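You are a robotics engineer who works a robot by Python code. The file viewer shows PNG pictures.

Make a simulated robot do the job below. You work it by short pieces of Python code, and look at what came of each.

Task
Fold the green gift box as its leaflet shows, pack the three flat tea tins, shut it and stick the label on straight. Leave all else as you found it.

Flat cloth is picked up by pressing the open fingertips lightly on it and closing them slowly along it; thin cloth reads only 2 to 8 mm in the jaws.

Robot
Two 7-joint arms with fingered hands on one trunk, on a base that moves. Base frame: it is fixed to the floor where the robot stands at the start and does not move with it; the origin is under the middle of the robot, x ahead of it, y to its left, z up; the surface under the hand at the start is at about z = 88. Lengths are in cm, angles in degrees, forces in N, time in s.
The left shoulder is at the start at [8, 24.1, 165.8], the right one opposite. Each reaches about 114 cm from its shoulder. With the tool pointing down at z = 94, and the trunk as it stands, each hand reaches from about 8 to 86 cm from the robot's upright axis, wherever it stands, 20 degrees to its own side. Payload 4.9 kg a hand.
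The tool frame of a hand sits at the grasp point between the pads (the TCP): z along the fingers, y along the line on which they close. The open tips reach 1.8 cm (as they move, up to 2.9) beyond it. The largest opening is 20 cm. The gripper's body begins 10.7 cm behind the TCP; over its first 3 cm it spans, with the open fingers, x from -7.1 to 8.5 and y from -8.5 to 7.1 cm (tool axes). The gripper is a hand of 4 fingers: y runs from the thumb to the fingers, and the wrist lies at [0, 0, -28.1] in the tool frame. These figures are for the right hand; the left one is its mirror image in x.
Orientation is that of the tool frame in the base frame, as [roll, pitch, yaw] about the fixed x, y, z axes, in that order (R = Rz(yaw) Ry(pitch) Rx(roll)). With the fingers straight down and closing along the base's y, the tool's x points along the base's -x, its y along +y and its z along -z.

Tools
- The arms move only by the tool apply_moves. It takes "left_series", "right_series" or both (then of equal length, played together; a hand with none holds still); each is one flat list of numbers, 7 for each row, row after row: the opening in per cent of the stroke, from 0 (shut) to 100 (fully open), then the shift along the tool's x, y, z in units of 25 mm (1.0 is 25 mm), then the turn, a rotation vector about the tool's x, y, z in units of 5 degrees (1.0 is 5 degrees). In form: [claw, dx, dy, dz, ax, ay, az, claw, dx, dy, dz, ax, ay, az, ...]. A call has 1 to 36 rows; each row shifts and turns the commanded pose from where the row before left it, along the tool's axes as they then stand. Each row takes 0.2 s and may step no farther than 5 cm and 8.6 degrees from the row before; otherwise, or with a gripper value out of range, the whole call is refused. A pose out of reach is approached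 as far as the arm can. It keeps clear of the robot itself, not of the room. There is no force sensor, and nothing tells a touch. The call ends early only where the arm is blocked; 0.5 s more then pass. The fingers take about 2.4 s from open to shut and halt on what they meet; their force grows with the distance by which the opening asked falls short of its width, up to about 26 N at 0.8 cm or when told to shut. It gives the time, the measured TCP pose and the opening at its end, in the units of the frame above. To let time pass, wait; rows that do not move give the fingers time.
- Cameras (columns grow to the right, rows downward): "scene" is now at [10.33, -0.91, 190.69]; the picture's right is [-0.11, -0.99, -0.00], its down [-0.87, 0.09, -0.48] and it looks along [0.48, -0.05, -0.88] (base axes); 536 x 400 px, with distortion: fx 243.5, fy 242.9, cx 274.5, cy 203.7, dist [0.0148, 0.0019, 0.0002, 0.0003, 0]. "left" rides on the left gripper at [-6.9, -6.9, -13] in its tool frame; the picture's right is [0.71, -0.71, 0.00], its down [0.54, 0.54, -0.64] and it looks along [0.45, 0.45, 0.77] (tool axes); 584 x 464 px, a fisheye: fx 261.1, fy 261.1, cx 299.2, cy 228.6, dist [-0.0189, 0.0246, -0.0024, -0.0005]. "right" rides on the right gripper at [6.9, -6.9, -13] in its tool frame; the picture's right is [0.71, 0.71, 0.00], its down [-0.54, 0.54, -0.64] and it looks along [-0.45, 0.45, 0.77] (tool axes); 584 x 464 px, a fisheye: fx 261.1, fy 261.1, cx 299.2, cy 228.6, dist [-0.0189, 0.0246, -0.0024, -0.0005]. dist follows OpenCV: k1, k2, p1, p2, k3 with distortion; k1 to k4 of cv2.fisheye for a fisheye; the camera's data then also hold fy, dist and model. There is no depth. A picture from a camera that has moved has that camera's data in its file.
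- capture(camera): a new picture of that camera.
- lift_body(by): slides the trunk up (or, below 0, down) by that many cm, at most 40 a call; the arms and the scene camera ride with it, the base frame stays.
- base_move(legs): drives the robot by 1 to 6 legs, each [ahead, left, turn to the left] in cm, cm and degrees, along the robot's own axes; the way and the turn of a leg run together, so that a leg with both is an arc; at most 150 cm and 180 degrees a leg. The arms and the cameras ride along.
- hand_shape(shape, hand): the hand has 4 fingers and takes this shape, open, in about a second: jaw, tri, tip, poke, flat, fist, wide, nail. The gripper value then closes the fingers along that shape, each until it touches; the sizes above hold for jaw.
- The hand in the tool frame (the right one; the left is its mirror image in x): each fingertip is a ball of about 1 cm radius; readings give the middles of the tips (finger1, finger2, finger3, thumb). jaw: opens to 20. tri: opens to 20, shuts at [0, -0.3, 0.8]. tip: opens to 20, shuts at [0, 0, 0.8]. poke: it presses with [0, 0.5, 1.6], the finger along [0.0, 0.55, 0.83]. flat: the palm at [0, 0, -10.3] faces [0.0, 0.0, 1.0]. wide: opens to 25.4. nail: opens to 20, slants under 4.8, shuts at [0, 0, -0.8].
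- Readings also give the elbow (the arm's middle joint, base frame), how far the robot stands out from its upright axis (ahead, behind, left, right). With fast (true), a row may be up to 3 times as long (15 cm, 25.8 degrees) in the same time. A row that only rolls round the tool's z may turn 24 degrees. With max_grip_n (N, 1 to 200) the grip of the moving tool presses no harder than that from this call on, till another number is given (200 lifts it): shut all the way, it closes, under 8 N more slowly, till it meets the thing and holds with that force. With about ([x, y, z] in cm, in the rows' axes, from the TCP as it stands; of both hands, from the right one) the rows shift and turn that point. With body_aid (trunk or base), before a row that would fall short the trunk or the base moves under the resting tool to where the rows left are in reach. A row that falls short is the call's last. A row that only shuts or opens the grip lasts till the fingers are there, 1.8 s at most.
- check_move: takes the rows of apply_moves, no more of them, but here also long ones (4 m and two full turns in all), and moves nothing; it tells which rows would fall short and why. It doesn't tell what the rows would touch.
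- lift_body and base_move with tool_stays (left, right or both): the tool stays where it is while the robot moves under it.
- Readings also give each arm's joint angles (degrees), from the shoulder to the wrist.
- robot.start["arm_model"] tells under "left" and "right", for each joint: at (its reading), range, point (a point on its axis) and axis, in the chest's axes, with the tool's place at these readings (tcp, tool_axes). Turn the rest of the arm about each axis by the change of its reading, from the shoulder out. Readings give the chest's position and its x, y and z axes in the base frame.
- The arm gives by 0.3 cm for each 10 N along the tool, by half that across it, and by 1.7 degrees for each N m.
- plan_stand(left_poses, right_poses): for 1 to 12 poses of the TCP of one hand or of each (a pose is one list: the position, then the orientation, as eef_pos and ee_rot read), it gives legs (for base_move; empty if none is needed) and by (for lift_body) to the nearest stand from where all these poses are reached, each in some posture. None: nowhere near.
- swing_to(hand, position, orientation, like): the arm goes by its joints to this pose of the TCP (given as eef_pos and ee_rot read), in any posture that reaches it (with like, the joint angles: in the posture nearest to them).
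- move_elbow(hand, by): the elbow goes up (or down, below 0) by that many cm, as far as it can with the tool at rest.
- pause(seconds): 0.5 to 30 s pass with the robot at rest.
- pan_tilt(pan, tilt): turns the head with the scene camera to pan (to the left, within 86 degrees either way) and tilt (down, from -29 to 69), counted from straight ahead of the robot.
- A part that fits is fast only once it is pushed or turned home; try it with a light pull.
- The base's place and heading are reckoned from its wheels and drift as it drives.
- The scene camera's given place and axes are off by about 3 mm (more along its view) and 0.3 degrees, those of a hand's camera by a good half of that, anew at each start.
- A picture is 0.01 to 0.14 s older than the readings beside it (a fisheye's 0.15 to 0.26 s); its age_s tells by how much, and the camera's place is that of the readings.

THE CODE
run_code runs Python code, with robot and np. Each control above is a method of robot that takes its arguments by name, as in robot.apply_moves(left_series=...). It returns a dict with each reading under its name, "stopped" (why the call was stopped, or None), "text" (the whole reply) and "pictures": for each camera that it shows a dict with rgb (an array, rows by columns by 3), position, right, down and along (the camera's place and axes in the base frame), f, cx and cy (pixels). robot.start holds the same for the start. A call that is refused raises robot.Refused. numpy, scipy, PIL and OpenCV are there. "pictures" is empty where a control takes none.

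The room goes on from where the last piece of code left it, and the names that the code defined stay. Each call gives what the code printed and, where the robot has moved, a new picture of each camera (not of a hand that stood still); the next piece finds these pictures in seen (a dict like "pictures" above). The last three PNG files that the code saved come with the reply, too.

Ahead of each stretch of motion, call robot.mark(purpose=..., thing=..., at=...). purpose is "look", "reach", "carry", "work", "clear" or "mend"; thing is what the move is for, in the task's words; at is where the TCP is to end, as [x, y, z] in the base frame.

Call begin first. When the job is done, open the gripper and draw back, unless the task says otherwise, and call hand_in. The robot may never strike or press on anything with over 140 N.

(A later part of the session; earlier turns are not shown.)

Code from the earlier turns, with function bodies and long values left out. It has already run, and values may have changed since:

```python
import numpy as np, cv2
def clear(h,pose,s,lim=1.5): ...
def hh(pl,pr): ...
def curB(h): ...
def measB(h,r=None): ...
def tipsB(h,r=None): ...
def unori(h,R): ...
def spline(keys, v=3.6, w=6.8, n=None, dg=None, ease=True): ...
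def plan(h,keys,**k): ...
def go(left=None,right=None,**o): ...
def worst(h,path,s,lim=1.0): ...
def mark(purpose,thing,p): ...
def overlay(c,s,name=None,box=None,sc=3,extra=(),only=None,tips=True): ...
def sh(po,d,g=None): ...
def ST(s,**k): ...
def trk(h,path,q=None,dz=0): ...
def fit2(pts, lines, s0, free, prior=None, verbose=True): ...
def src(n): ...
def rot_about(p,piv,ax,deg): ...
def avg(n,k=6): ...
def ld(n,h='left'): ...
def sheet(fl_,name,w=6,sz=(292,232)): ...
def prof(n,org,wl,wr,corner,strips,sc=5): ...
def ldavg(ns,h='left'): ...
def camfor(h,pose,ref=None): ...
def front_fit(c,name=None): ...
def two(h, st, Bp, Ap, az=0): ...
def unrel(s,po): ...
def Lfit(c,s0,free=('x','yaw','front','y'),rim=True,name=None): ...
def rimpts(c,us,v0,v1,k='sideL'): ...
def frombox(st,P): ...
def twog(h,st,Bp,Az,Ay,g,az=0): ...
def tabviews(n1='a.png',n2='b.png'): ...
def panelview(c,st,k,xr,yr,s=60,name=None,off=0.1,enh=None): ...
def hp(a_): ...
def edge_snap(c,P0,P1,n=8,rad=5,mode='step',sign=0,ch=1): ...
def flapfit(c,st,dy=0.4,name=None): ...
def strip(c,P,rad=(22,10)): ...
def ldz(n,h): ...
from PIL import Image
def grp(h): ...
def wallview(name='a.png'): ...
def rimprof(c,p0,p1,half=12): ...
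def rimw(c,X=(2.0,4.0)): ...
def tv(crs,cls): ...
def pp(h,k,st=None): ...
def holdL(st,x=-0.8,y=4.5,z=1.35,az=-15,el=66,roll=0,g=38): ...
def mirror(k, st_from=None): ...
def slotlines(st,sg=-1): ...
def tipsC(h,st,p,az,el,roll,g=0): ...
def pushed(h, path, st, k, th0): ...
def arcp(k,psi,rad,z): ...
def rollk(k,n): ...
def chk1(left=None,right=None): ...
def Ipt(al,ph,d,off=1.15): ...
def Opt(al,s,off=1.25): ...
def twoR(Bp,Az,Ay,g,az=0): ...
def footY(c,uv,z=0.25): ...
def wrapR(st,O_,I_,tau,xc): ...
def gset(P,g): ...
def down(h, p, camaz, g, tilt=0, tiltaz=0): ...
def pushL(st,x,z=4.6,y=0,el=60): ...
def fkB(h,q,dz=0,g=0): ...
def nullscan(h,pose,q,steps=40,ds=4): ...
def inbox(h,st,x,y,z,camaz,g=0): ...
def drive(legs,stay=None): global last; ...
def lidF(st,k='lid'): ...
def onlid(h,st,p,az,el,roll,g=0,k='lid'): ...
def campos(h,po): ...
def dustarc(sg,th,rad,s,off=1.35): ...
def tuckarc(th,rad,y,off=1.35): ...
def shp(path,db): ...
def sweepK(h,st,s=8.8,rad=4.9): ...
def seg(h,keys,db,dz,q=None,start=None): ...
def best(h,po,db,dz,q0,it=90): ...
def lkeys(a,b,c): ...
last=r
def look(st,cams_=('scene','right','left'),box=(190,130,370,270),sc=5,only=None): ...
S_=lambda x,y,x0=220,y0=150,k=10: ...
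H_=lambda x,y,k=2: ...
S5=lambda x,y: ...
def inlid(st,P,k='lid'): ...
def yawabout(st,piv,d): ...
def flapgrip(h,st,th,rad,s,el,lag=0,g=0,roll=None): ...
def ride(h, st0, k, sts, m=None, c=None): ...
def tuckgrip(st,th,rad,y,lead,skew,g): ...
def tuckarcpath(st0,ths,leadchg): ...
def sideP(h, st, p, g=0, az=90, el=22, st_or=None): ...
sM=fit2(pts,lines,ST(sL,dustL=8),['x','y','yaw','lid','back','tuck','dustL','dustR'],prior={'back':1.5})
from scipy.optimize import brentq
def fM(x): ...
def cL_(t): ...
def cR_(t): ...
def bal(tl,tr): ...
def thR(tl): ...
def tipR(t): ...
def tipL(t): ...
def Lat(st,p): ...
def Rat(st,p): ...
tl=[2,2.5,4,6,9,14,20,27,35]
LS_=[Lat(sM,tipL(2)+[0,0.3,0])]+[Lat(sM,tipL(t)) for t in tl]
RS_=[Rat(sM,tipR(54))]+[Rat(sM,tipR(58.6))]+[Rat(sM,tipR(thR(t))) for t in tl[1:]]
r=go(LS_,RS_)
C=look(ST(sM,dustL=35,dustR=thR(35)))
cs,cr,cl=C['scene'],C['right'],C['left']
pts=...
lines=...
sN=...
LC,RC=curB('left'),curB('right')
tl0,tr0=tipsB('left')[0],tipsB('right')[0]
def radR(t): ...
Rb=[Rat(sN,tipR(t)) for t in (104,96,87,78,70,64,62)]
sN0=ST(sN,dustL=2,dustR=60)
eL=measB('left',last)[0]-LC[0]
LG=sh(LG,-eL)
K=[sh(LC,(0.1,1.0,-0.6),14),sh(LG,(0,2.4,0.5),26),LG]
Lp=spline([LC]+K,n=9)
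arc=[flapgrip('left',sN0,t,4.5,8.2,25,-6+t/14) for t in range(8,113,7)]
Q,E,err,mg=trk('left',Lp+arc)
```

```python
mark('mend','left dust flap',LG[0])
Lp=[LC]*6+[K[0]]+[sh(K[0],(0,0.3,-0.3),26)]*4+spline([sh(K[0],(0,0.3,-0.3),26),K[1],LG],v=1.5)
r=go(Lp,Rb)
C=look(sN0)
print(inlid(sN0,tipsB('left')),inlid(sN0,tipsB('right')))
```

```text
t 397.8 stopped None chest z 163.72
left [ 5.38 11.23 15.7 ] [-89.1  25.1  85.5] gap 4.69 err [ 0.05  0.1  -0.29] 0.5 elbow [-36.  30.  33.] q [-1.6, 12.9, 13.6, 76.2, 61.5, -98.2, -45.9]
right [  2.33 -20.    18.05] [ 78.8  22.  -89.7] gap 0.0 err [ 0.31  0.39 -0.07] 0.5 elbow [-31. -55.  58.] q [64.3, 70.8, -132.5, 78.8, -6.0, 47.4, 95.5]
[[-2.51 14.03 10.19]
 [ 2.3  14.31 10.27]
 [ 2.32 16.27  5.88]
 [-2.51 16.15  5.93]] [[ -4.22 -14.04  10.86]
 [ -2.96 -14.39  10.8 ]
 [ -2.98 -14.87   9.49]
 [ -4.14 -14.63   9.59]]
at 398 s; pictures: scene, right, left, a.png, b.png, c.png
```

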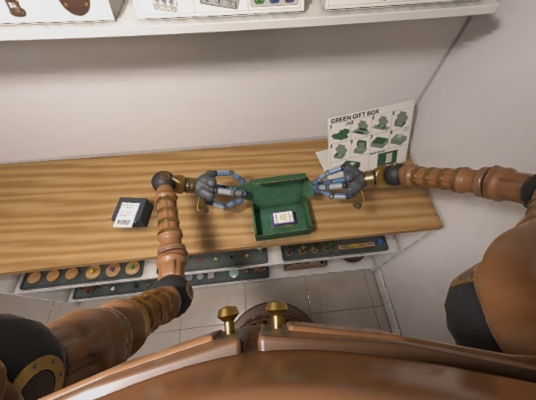

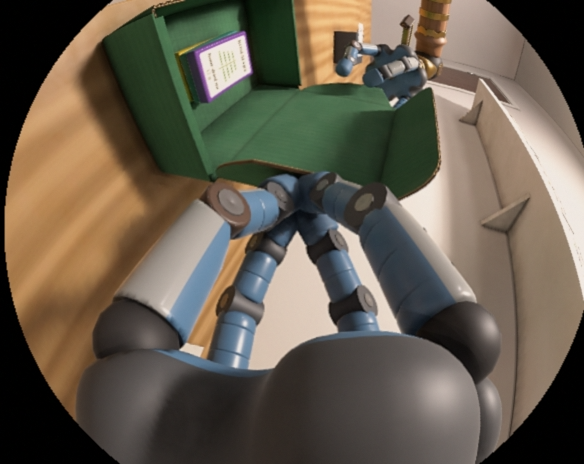

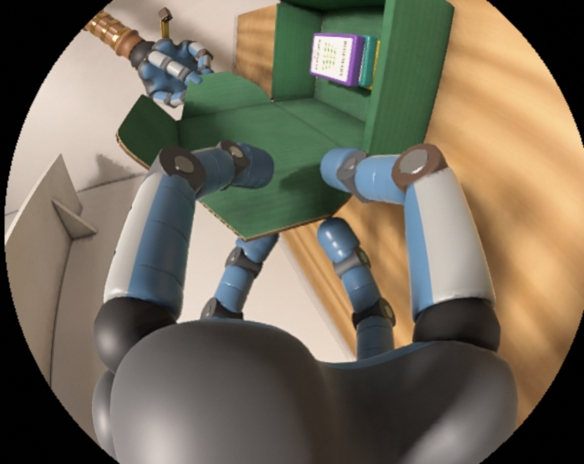

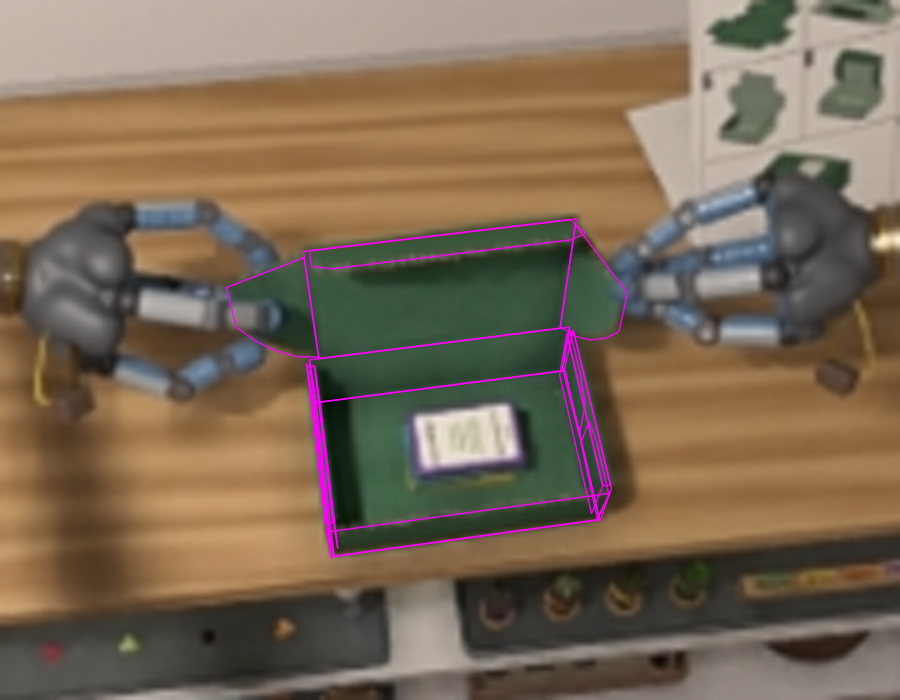

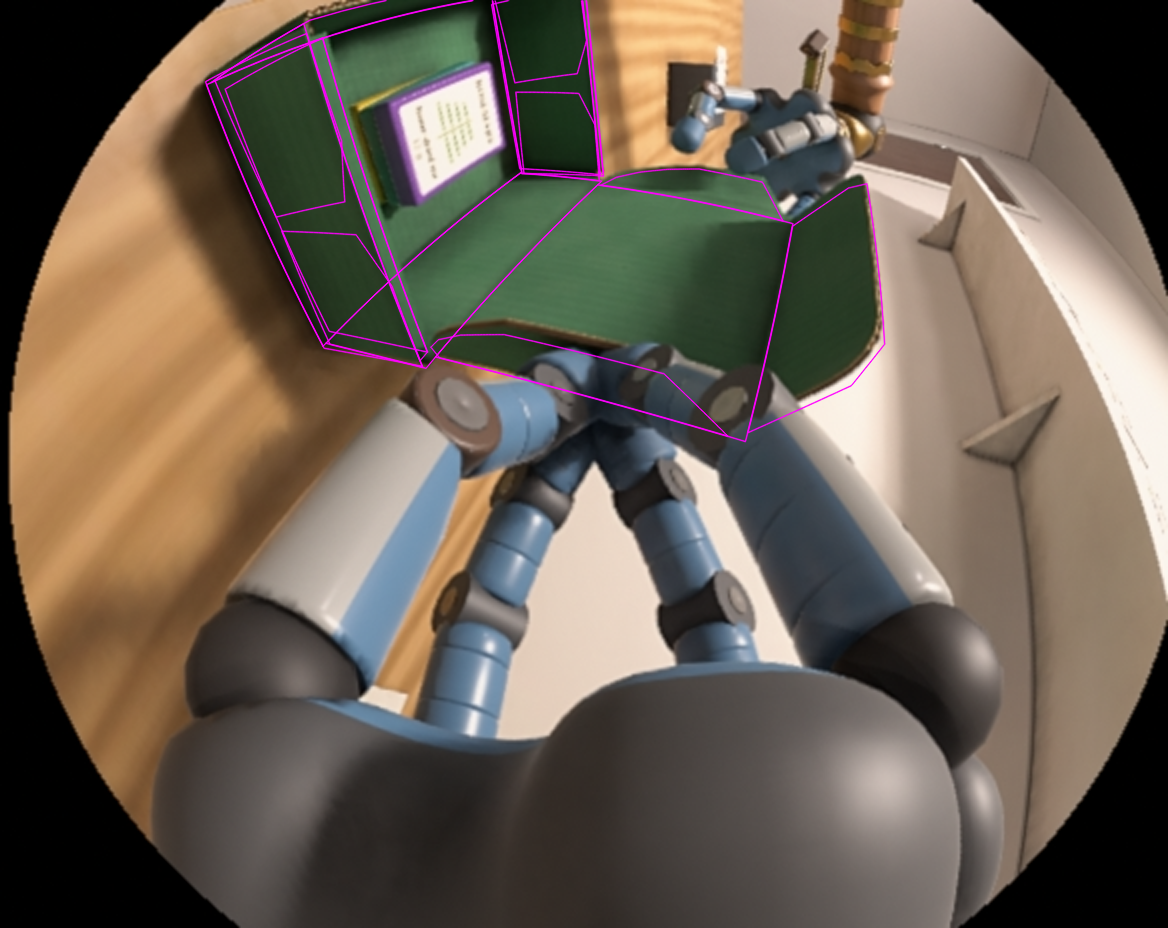

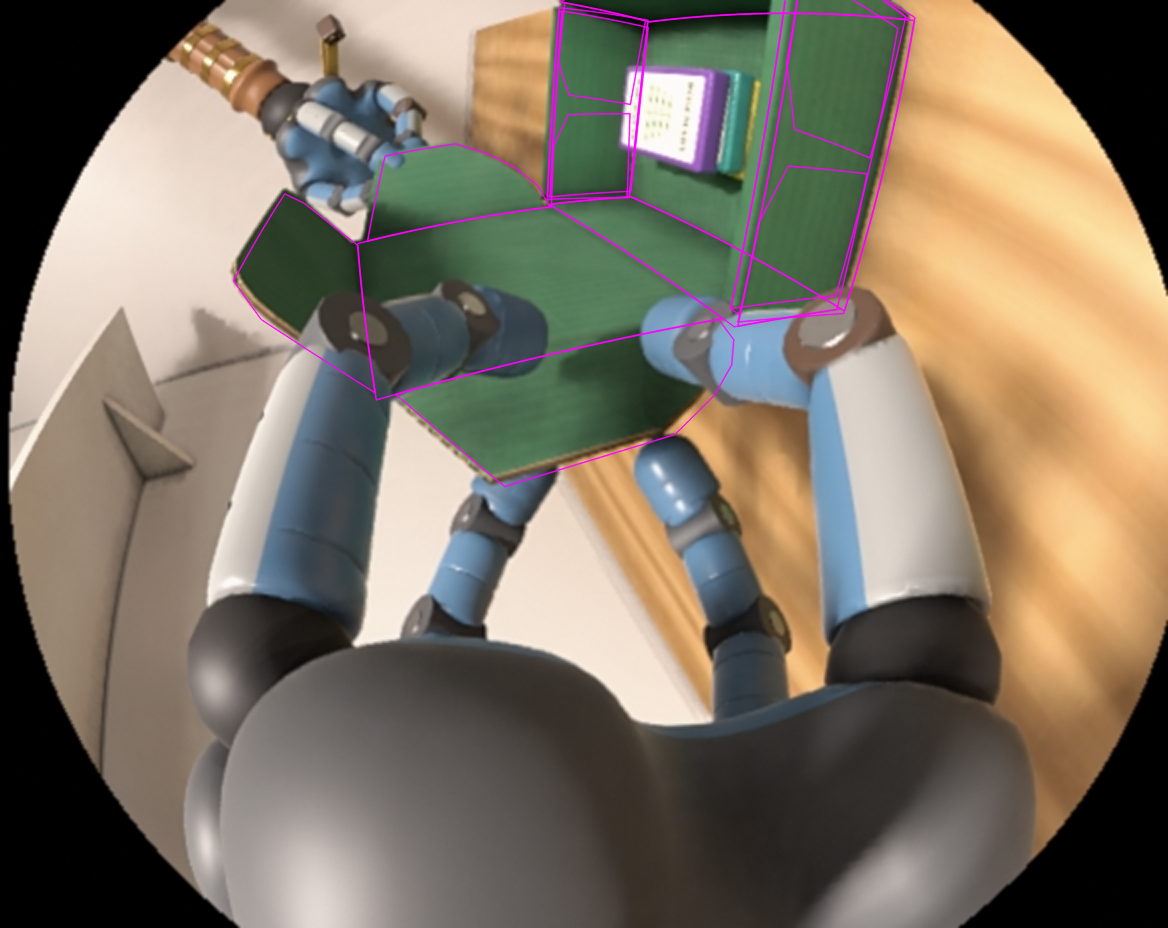

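```python
LGc=sh(LG,(0,0,0),0)
mark('reach','left dust flap',LG[0])
r=go([LGc]*3)
print(inlid(sN0,tipsB('left')).mean(0),r['left_fingertips'])
pivR=tipsB('right')[0]
ths=np.array([5,10,16,22,29,36,43,50,57,64,71,78,85,92,99,105,110,113.])
STS=[ST(yawabout(sN0,pivR,-4*np.clip((t-25)/85,0,1)),dustL=t) for t in ths]
AL=ride('left',sN0,'dustL',STS)
M,o=lidF(sN0); AL=[rot_about(p,p[0]+0.7*p[1][:,2],M[:,2],np.interp(t,[2,22,50,113],[0,6,4,0])) for p,t in zip(AL,ths)]
RC=curB('right'); AR=[sh(RC,np.array([-0.15,0.7,0])*min(1,(i+1)/3)) for i in range(len(AL))]
print(unori('left',AL[-1][1]),chk1(AL,AR))
mark('work','left dust flap',AL[-1][0])
r=go(AL[:9],AR[:9])
C=look(ST(STS[8],dustR=70))
print(r['left_fingertips'],r['right_fingertips'])
```

```text
t 400.1 stopped None chest z 163.71
left [ 5.38 11.23 15.66] [-89.1  25.2  85.5] gap 0.61 err [ 0.05  0.1  -0.33] 0.5 elbow [-36.  30.  33.] q [-1.6, 12.9, 13.6, 76.2, 61.5, -98.1, -45.9]
right [  2.34 -19.98  18.05] [ 79.   22.1 -89.6] gap 0.0 err [ 0.31  0.41 -0.07] 0.6 elbow [-31. -55.  58.] q [64.3, 70.8, -132.5, 78.8, -6.0, 47.4, 95.5]
[-0.0225 15.275   8.0425] [[-1.07, -0.13, 0.55], [0.12, 1.09, 0.78], [1.07, 0.17, 0.71], [0.01, -1.09, 0.74]]
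[20.8 29.2 92. ] every row is in reach
t 402.4 stopped None chest z 163.61
left [ 2.14  9.11 15.95] [-31.4  28.8  87.7] gap 0.54 err [ 0.2   0.31 -0.37] 0.4 elbow [-60.  31.  32.] q [-7.1, -18.1, -3.5, 110.9, 28.7, -36.9, 12.6]
right [  2.22 -19.49  18.11] [ 79.   22.  -89.6] gap 0.0 err [ 0.34  0.2  -0.01] 0.5 elbow [-30. -55.  58.] q [64.0, 70.7, -132.5, 79.1, -6.0, 46.8, 95.6]
[[-1.07, -0.13, 0.55], [0.12, 1.09, 0.78], [1.07, 0.17, 0.71], [0.04, -1.0, 0.63]] [[0.98, 0.02, 0.89], [0.0, 0.93, 0.87], [-0.97, -0.06, 0.9], [-0.03, -0.77, 0.82]]
at 402 s; pictures: scene, right, left, a.png, b.png, c.png
```

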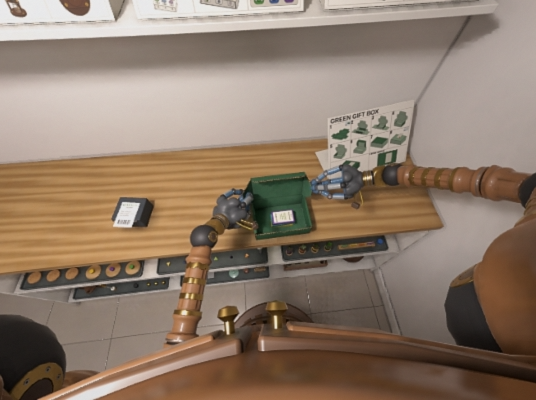

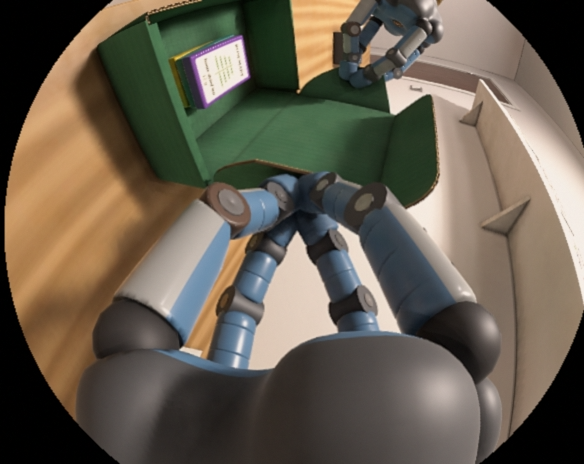

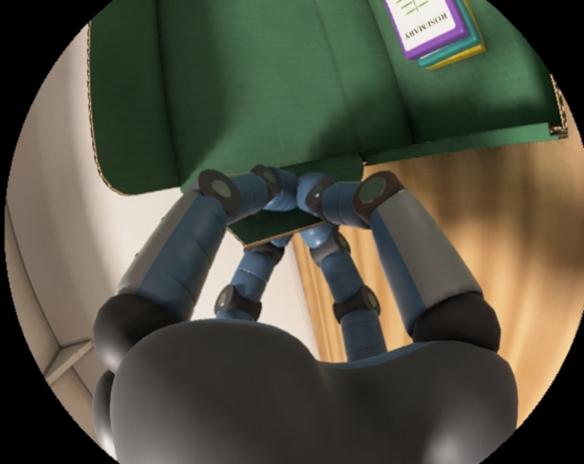

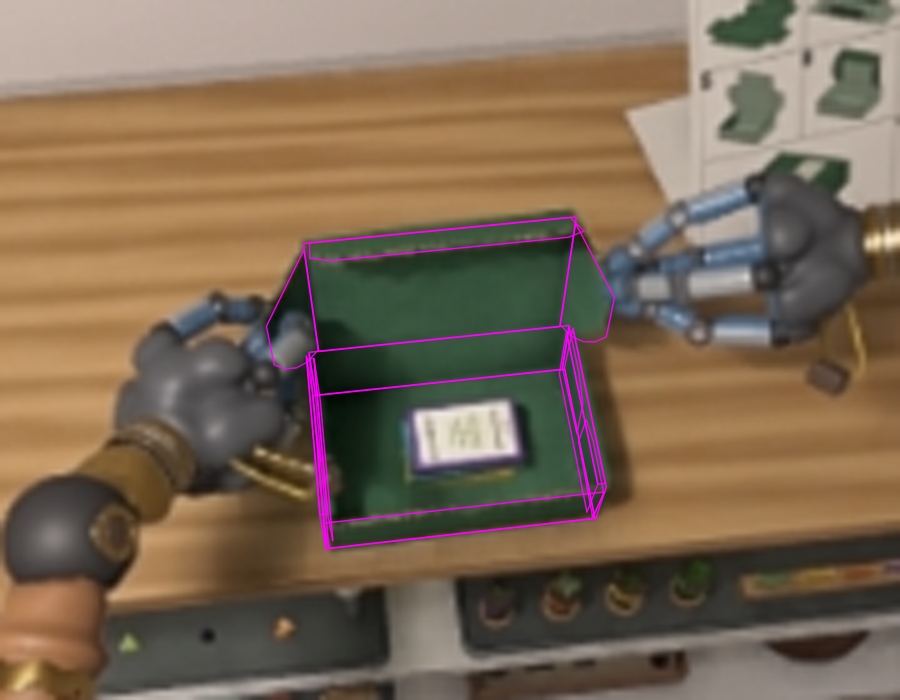

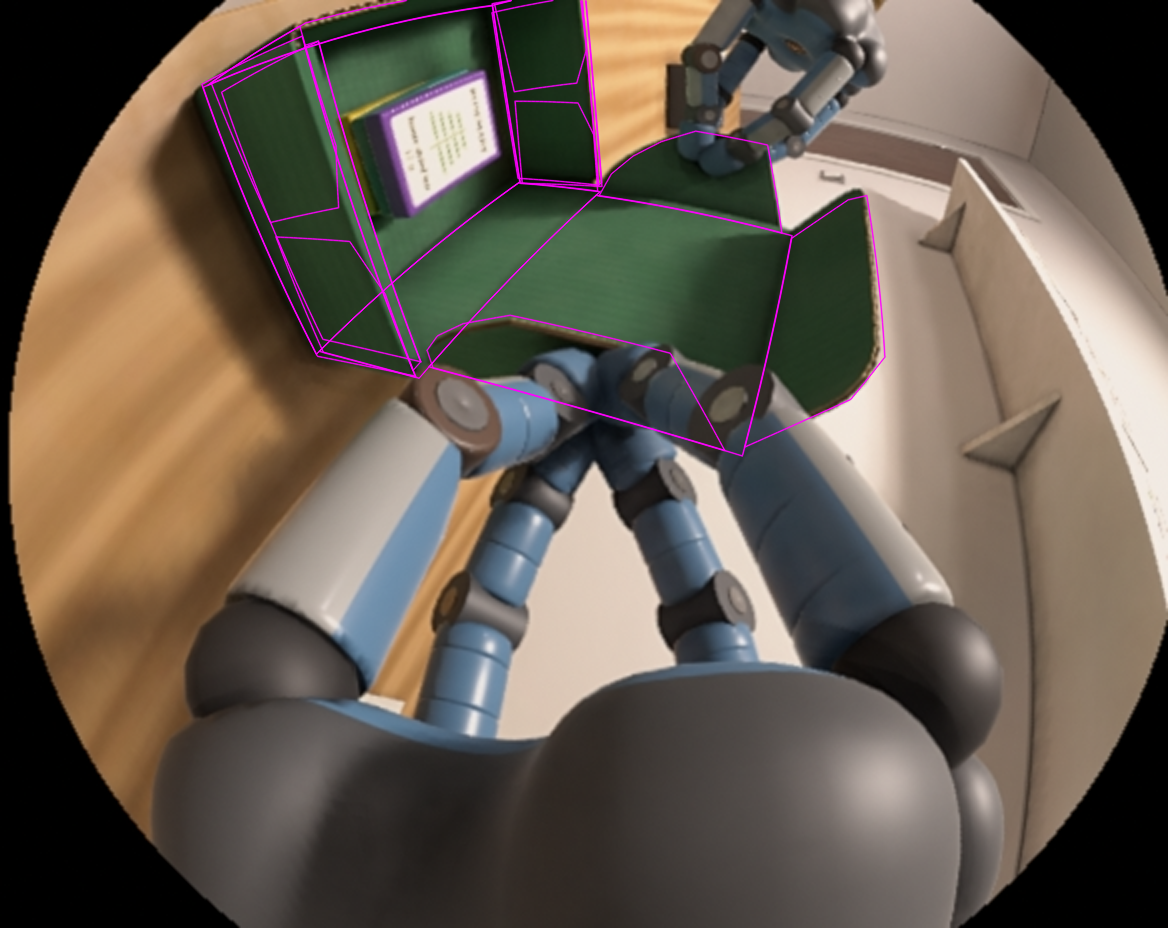

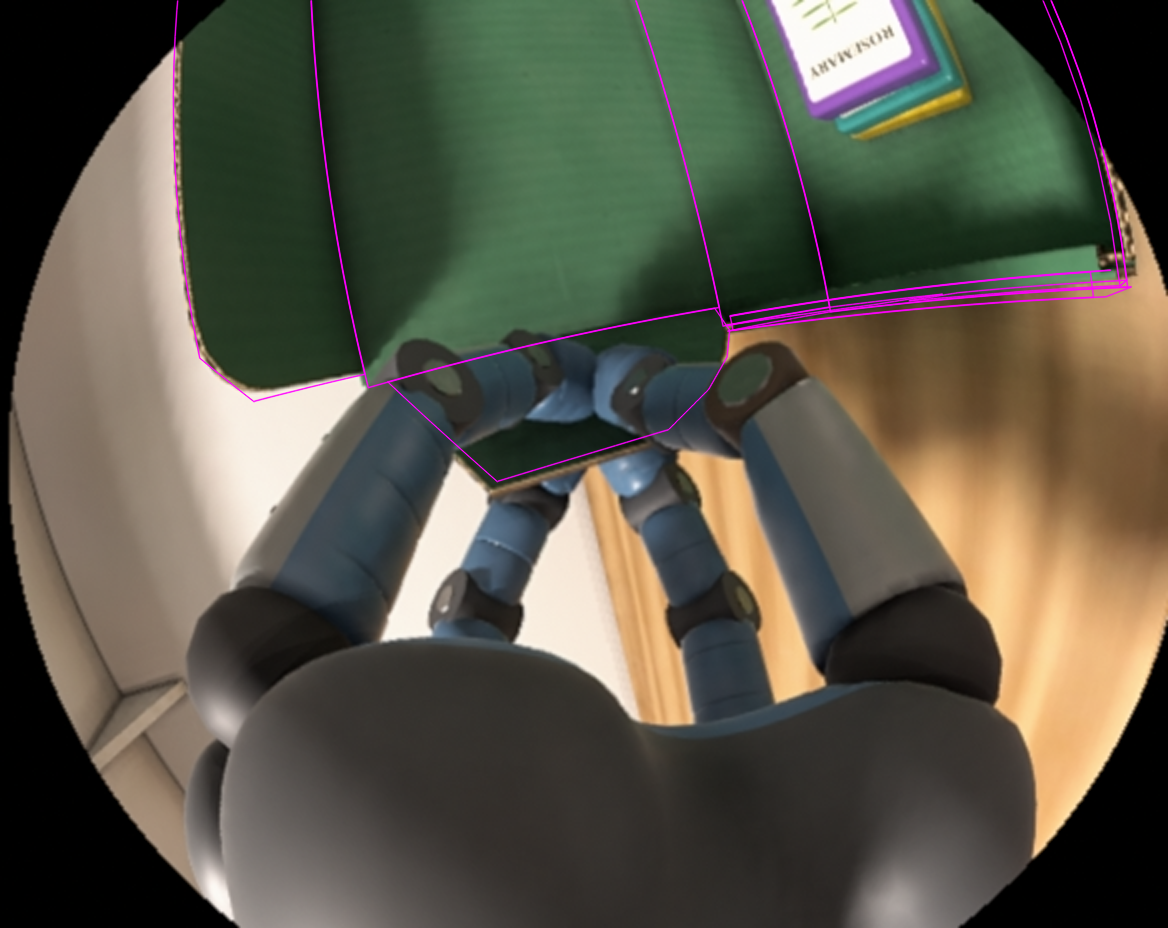

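```python
sO=STS[-1]
thb=[110,103,95,87,79,71,64,59,57]
eL=measB('left',last)[0]-curB('left')[0]
BL=ride('left',sO,'dustL',[ST(sO,dustL=t) for t in thb],m=[AL[-1][0]+eL],c=AL[-1])
BR=[AR[-1]]*4+[sh(AR[-1],np.array([0.15,-0.6,0])*u) for u in (0.2,0.4,0.6,0.8,1)]
print(chk1(AL[9:]+BL,AR[9:]+BR))
r=go(AL[9:]+[AL[-1]]+BL,AR[9:]+[AR[-1]]+BR)
mark('clear','left dust flap',BL[-1][0])
r=go([sh(BL[-1],(0,0,0),28)]*2)
sO=ST(sO,dustL=55,dustR=63,tuck=54)
C=look(sO)
```

```text
every row is in reach
t 407.6 stopped None chest z 163.5
left [ 3.28  8.87 15.95] [-37.2  28.3  87.5] gap 0.51 err [ 0.    0.29 -0.36] 0.5 elbow [-57.  33.  31.] q [-22.2, -15.5, 10.8, 108.3, 38.1, -39.1, 6.8]
right [  2.26 -19.9   18.03] [ 79.   22.  -89.6] gap 0.0 err [ 0.24  0.39 -0.09] 0.5 elbow [-31. -55.  58.] q [64.1, 70.8, -132.5, 78.6, -5.9, 47.5, 95.5]
t 409.3 stopped None chest z 163.5
left [ 3.27  8.86 15.92] [-37.3  28.4  87.4] gap 5.69 err [-0.01  0.27 -0.39] 0.4 elbow [-57.  33.  31.] q [-22.2, -15.5, 10.8, 108.4, 38.0, -39.1, 6.9]
right [  2.27 -19.92  18.03] [ 79.   22.  -89.5] gap 0.0 err [ 0.24  0.38 -0.09] 0.6 elbow [-31. -55.  58.] q [64.1, 70.8, -132.5, 78.6, -5.9, 47.5, 95.6]
at 409 s; pictures: scene, right, left, a.png, b.png, c.png
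```

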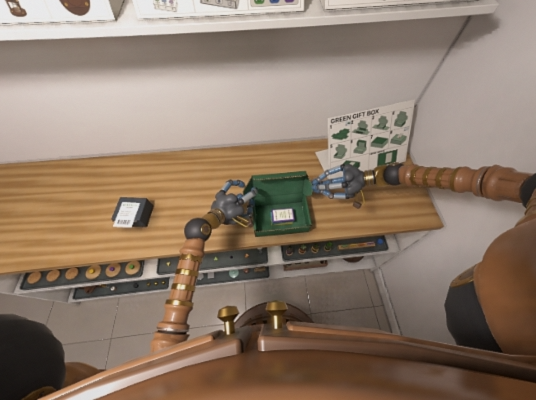

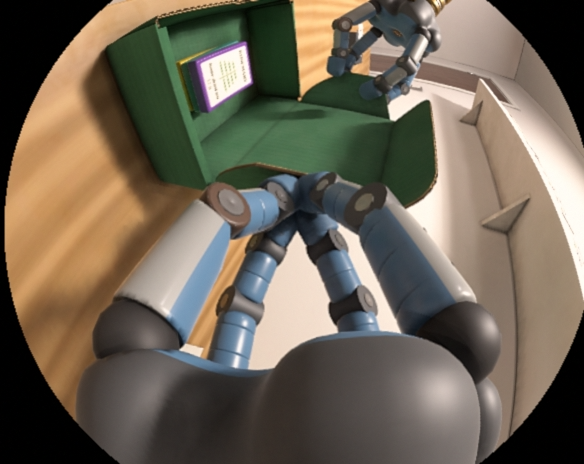

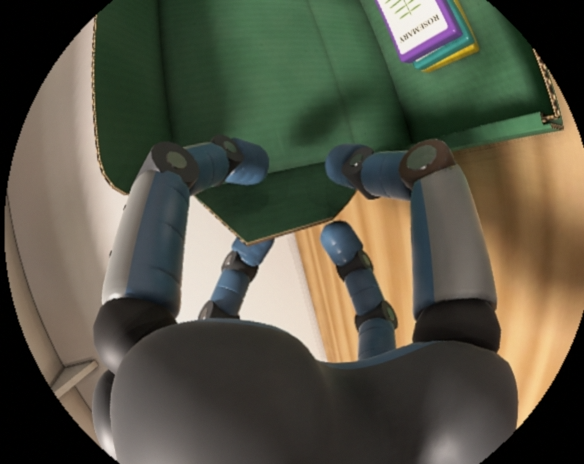

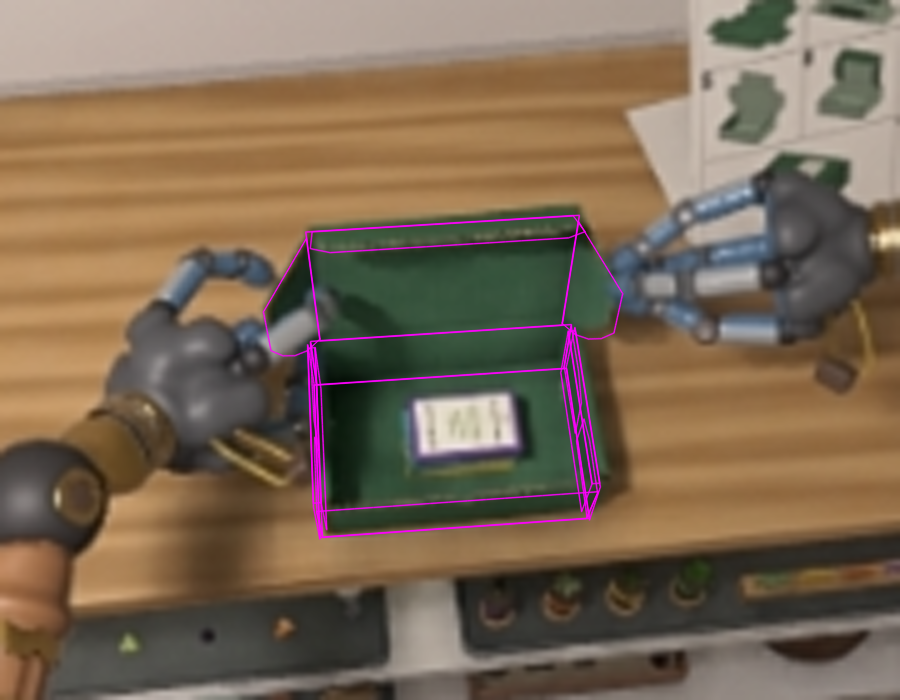

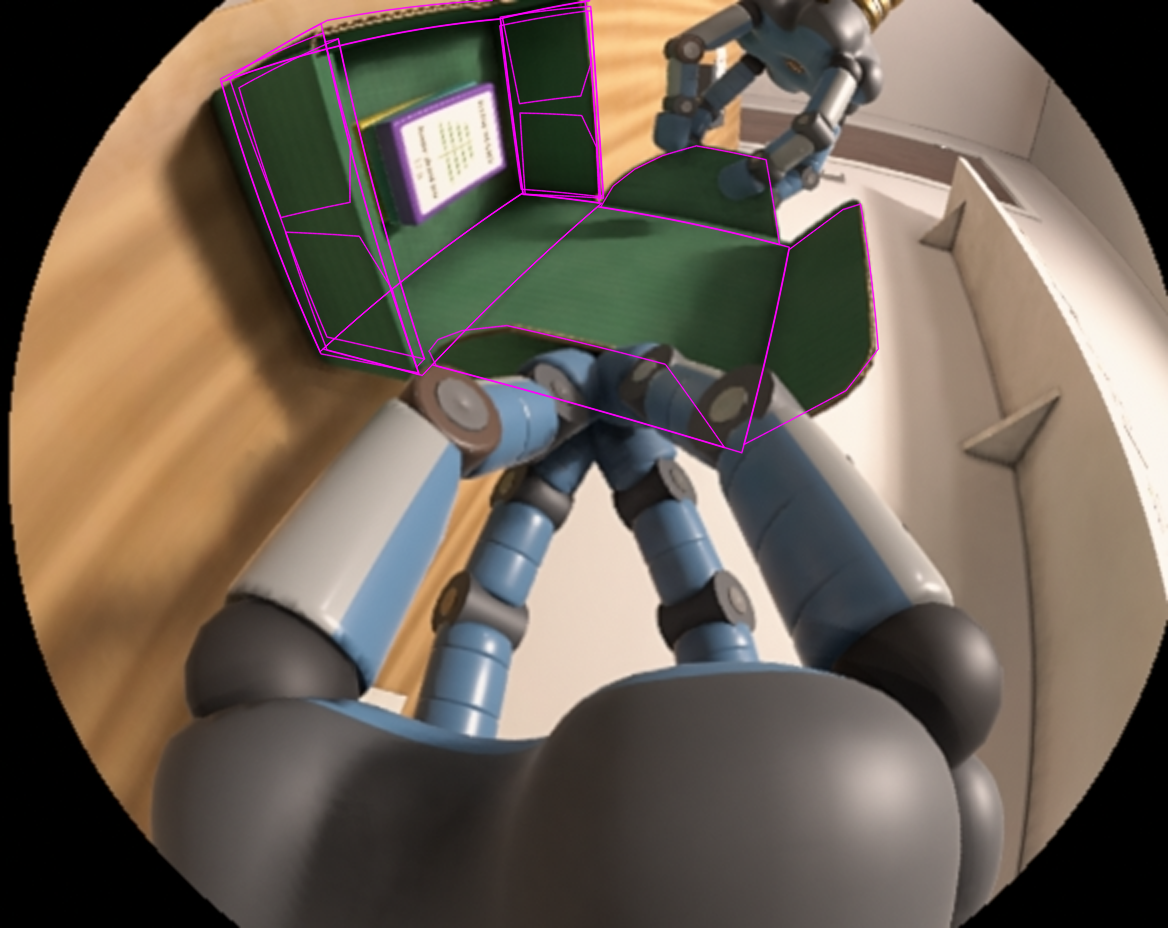

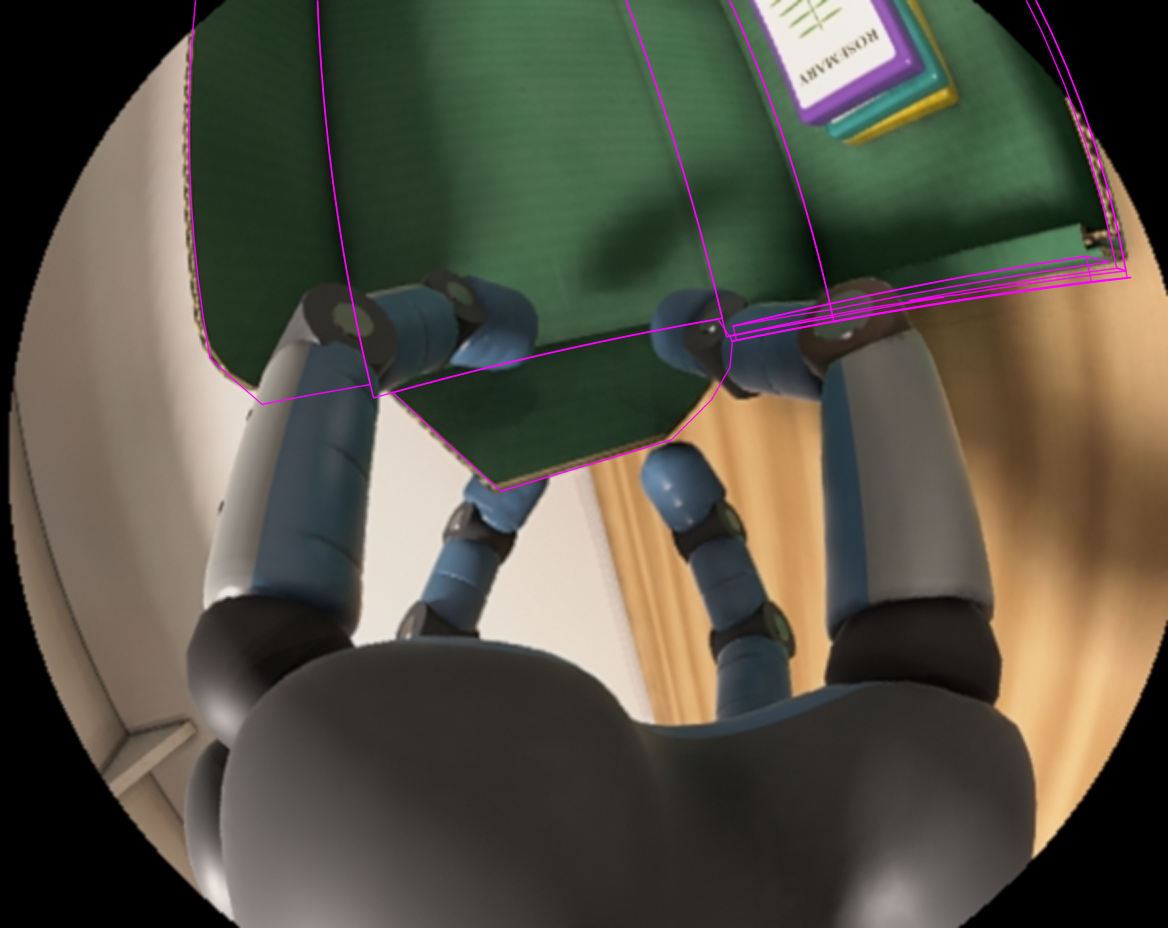

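```python
sO=ST(sO,x=sO['x']+0.3,y=sO['y']-0.3,yaw=sO['yaw']+0.8); print({k:round(sO[k],1) for k in('x','y','yaw')})
LC=curB('left')
LH=sh(sideP('left',sO,dustarc(1,55,5.0,10.3,2.5),az=86),(-0.1,-0.25,0.25))
K=[sh(LC,-4.2*LC[1][:,2],27),sideP('left',sO,(-5.6,18.6,10.3),10,az=66),sh(LH,(-0.2,1.2,0),0),LH]
Lp=plan('left',K,v=2.2,w=6); print(len(Lp),[clear('left',p,sO,1.2) for p in Lp],chk1(Lp))
mark('reach','dust flaps',LH[0])
r=go(Lp+[LH]*2)
C=look(sO)
print(inlid(sO,tipsB('left')),inlid(sO,tipsB('right')))
```

```text
{'x': np.float64(-1.8), 'y': np.float64(-4.8), 'yaw': np.float64(-2.3)}
13 [{}, {'dustL': (1.15, 27)}, {}, {}, {}, {}, {}, {}, {}, {}, {}, {}, {'dustL': (0.47, 41)}] every row is in reach
t 412.8 stopped None chest z 163.54
left [ 5.12 11.51 18.06] [-88.4  22.1  90.3] gap 0.0 err [ 0.13  0.36 -0.3 ] 0.3 elbow [-36.  27.  33.] q [-18.9, 13.9, 36.7, 78.7, 59.0, -103.1, -51.1]
right [  2.28 -19.94  18.02] [ 79.   22.  -89.6] gap 0.0 err [ 0.25  0.35 -0.1 ] 0.5 elbow [-31. -55.  58.] q [64.2, 70.9, -132.5, 78.8, -6.0, 47.4, 95.5]
[[-3.3  15.39 10.88]
 [-2.06 15.62 10.83]
 [-1.79 15.99  9.72]
 [-3.16 15.93  9.68]] [[ -4.82 -13.75  10.74]
 [ -3.51 -14.03  10.72]
 [ -3.51 -14.51   9.42]
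 [ -4.66 -14.35   9.52]]
at 413 s; pictures: scene, left, a.png, b.png, c.png
```

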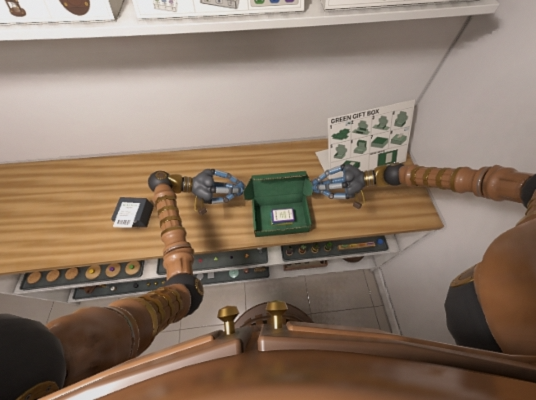

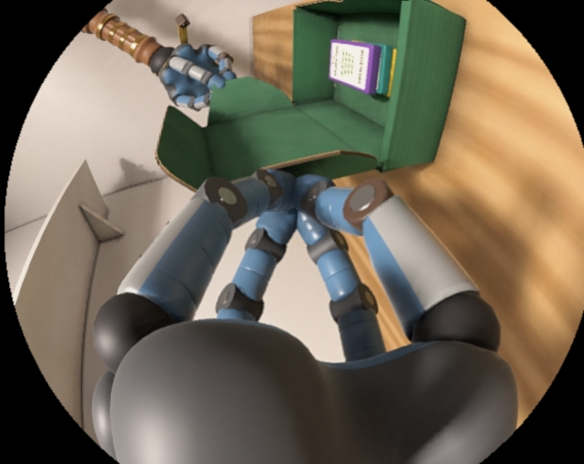

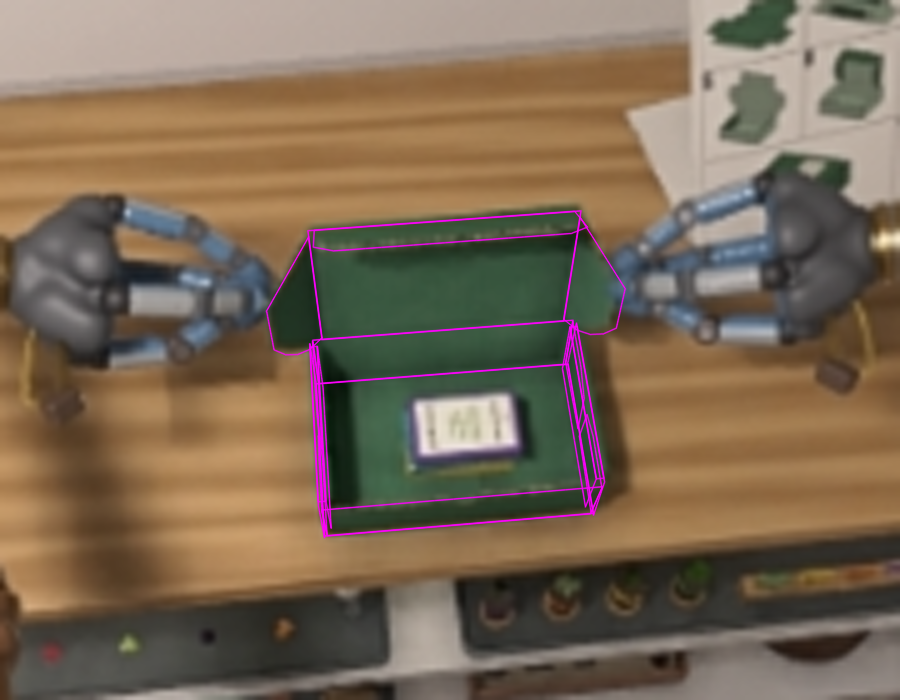

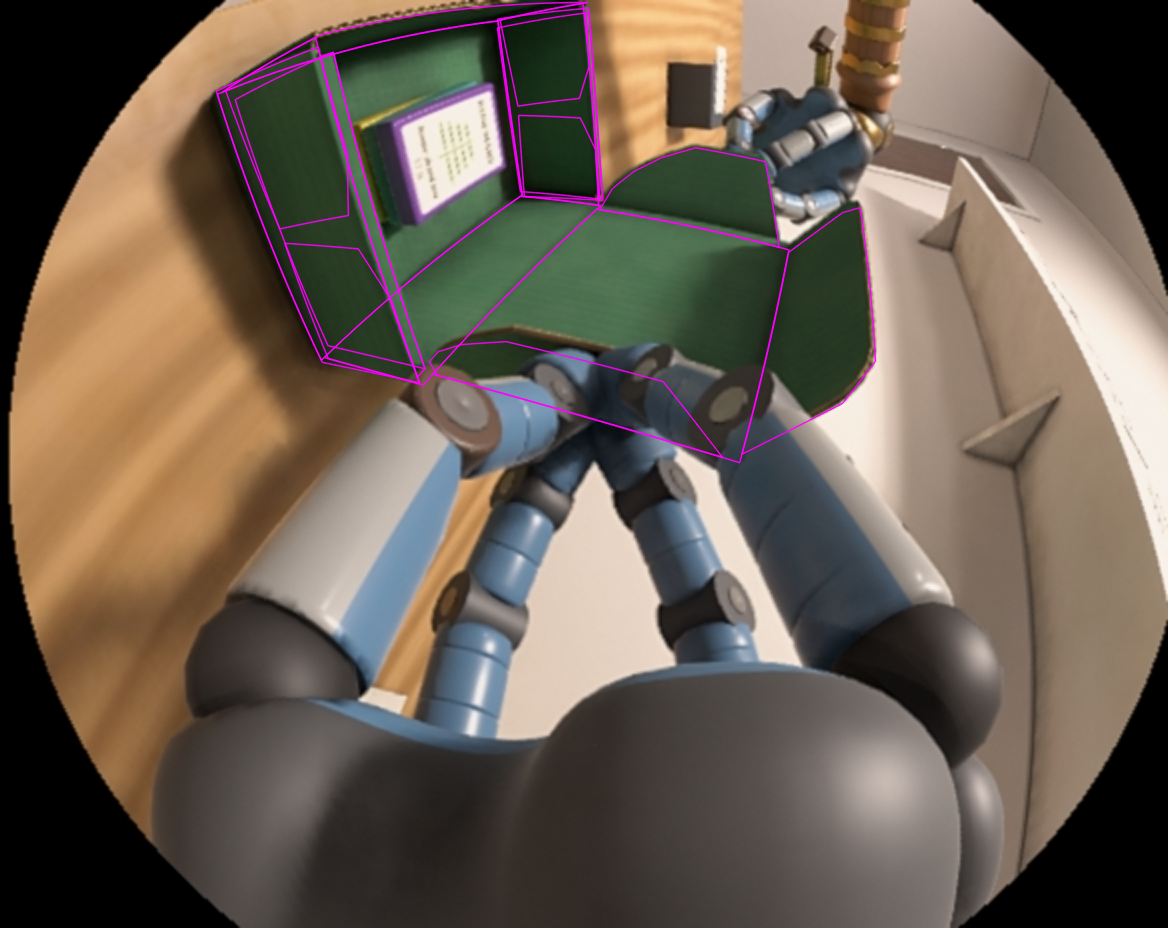

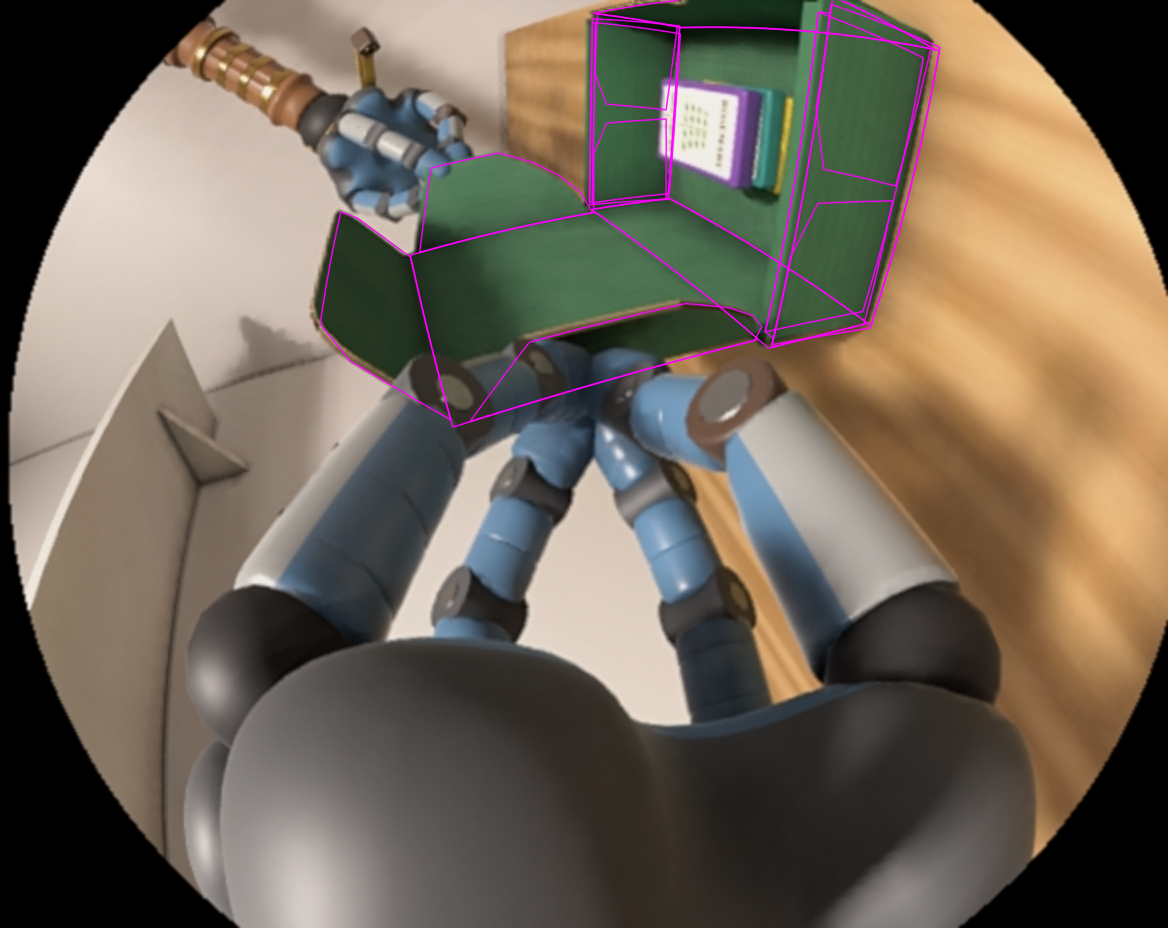

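```python
cs,cr,cl=C['scene'],C['right'],C['left']
pts=[(cr,H_(213,95),'front',(-7.6,-11.65)),(cr,H_(313,35),'front',(-15,-11.65)),(cr,H_(322,358),'back',(7.6,-11.65)),(cr,H_(510,326),'dustR',(21.4,-17.2)),(cr,H_(788,246),'lid',(29.85,10.8)),(cr,H_(600,207),'lid',(14.85,10.8)),(cr,H_(767,161),'dustL',(26.8,17.2)),(cr,H_(696,147),'dustL',(21.4,17.2)),
(cl,H_(429,166),'dustR',(26.8,-17.2)),(cl,H_(497,153),'dustR',(21.4,-17.2)),(cl,H_(592,210),'lid',(14.85,-10.8)),(cl,H_(410,255),'lid',(29.85,-10.8)),(cl,H_(868,325),'back',(7.6,11.65)),(cl,H_(932,42),'front',(-7.6,11.65)),(cl,H_(682,301),'dustL',(21.4,17.2)),(cl,H_(527,339),'dustL',(26.8,17.2)),(cl,H_(313,305),'tuck',(36.5,8.8)),(cr,H_(876,345),'tuck',(36.5,-8.8))]
sP=fit2(pts,[],sO,['x','y','yaw','lid','back','tuck','dustL','dustR'],prior={'back':1.5})
TL,TR=inlid(sP,tipsB('left')),inlid(sP,tipsB('right')); print(TL,TR)
def radnorm(p,th): t=np.radians(th); d=abs(p[1])-10.8; return -p[0]*np.sin(t)+d*np.cos(t),p[0]*np.cos(t)+d*np.sin(t)
print(radnorm(TL[0],sP['dustL']),radnorm(TR[0],sP['dustR']))
```

```text
{'x': -1.9, 'y': -5.0, 'yaw': -1.7, 'lid': -1.3, 'back': 86.7, 'tuck': 57.6, 'dustL': 51.9, 'dustR': 68.8}
[1.2, -0.5, 0.7, 0.1, -0.2, 0.3, 0.1, 0.3, 0.4, 0.3, -2.3, -0.7, -0.8, -0.9, -0.3, -0.8, 0.6, -0.9, 1.0, -1.9, 1.1, -0.1, -0.3, -1.0, -0.7, -3.7, -1.0, 0.6, 2.3, -0.5, 1.1, 0.0, 5.6, 0.9, -3.1, 4.5]
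[[-2.94 15.58 10.9 ]
 [-1.7  15.79 10.85]
 [-1.43 16.16  9.74]
 [-2.8  16.12  9.7 ]] [[ -4.75 -13.55  10.73]
 [ -3.43 -13.84  10.72]
 [ -3.43 -14.32   9.42]
 [ -4.59 -14.15   9.51]]
(np.float64(5.26409088693754), np.float64(1.9445686241583602)) (np.float64(5.423237961476198), np.float64(0.8446833804470779))
at 413 s; pictures: none, as the robot has not moved
```

```python
LC,RC=curB('left'),curB('right'); tl0,tr0=tipsB('left')[0],tipsB('right')[0]
def tipS(sg,t,rad0,t0,s,off=0.92):
    r_=rad0-0.95*np.radians(t-t0); a=np.radians(t)
    return np.array([-r_*np.sin(a)+off*np.cos(a),sg*(10.8+r_*np.cos(a)+off*np.sin(a)),s])
tL=[46,52,58,65,73,81,89,96,100]; tR=[68.8,68.8,69.5,74,81,88,95,101,104]
LS_=[Lat(sP,tipS(1,t,5.55,52,10.85)) for t in tL]; RS_=[Rat(sP,tipS(-1,t,5.42,68.8,10.75,0.87)) for t in tR]
print([(p[0]-LC[0]).round(2) for p in LS_]); print([(p[0]-RC[0]).round(2) for p in RS_])
mark('work','dust flaps',LS_[-1][0])
r=go(LS_,RS_)
sQ=ST(sP,dustL=100,dustR=104)
C=look(sQ)
print(inlid(sQ,tipsB('left')),inlid(sQ,tipsB('right')))
```

```text
[array([-0.5 , -0.18, -0.01]), array([-0.89, -0.61,  0.02]), array([-1.23, -1.07,  0.05]), array([-1.56, -1.64,  0.07]), array([-1.84, -2.32,  0.09]), array([-2.01, -3.02,  0.1 ]), array([-2.09, -3.71,  0.11]), array([-2.08, -4.31,  0.11]), array([-2.04, -4.64,  0.1 ])]
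[array([ 0.01, -0.02,  0.02]), array([ 0.01, -0.02,  0.02]), array([-0.01,  0.04,  0.02]), array([-0.12,  0.45,  0.03]), array([-0.23,  1.08,  0.04]), array([-0.27,  1.71,  0.04]), array([-0.22,  2.33,  0.04]), array([-0.13,  2.83,  0.03]), array([-0.06,  3.08,  0.03])]
t 415.0 stopped None chest z 163.54
left [ 2.93  7.02 18.17] [-88.4  22.1  90.3] gap 0.0 err [-0.03  0.5  -0.29] 0.3 elbow [-39.  27.  32.] q [-24.1, 9.7, 34.7, 83.5, 62.4, -97.5, -47.1]
right [  2.24 -16.87  18.2 ] [ 79.   22.  -89.6] gap 0.0 err [0.27 0.35 0.06] 0.5 elbow [-30. -55.  58.] q [63.2, 70.4, -132.4, 81.5, -5.9, 43.7, 95.8]
[[-5.06 11.01 10.81]
 [-3.76 11.24 10.79]
 [-3.48 11.6   9.68]
 [-4.86 11.55  9.64]] [[ -4.89 -10.48  10.9 ]
 [ -3.58 -10.77  10.89]
 [ -3.58 -11.26   9.58]
 [ -4.74 -11.08   9.68]]
at 415 s; pictures: scene, right, left, a.png, b.png, c.png
```

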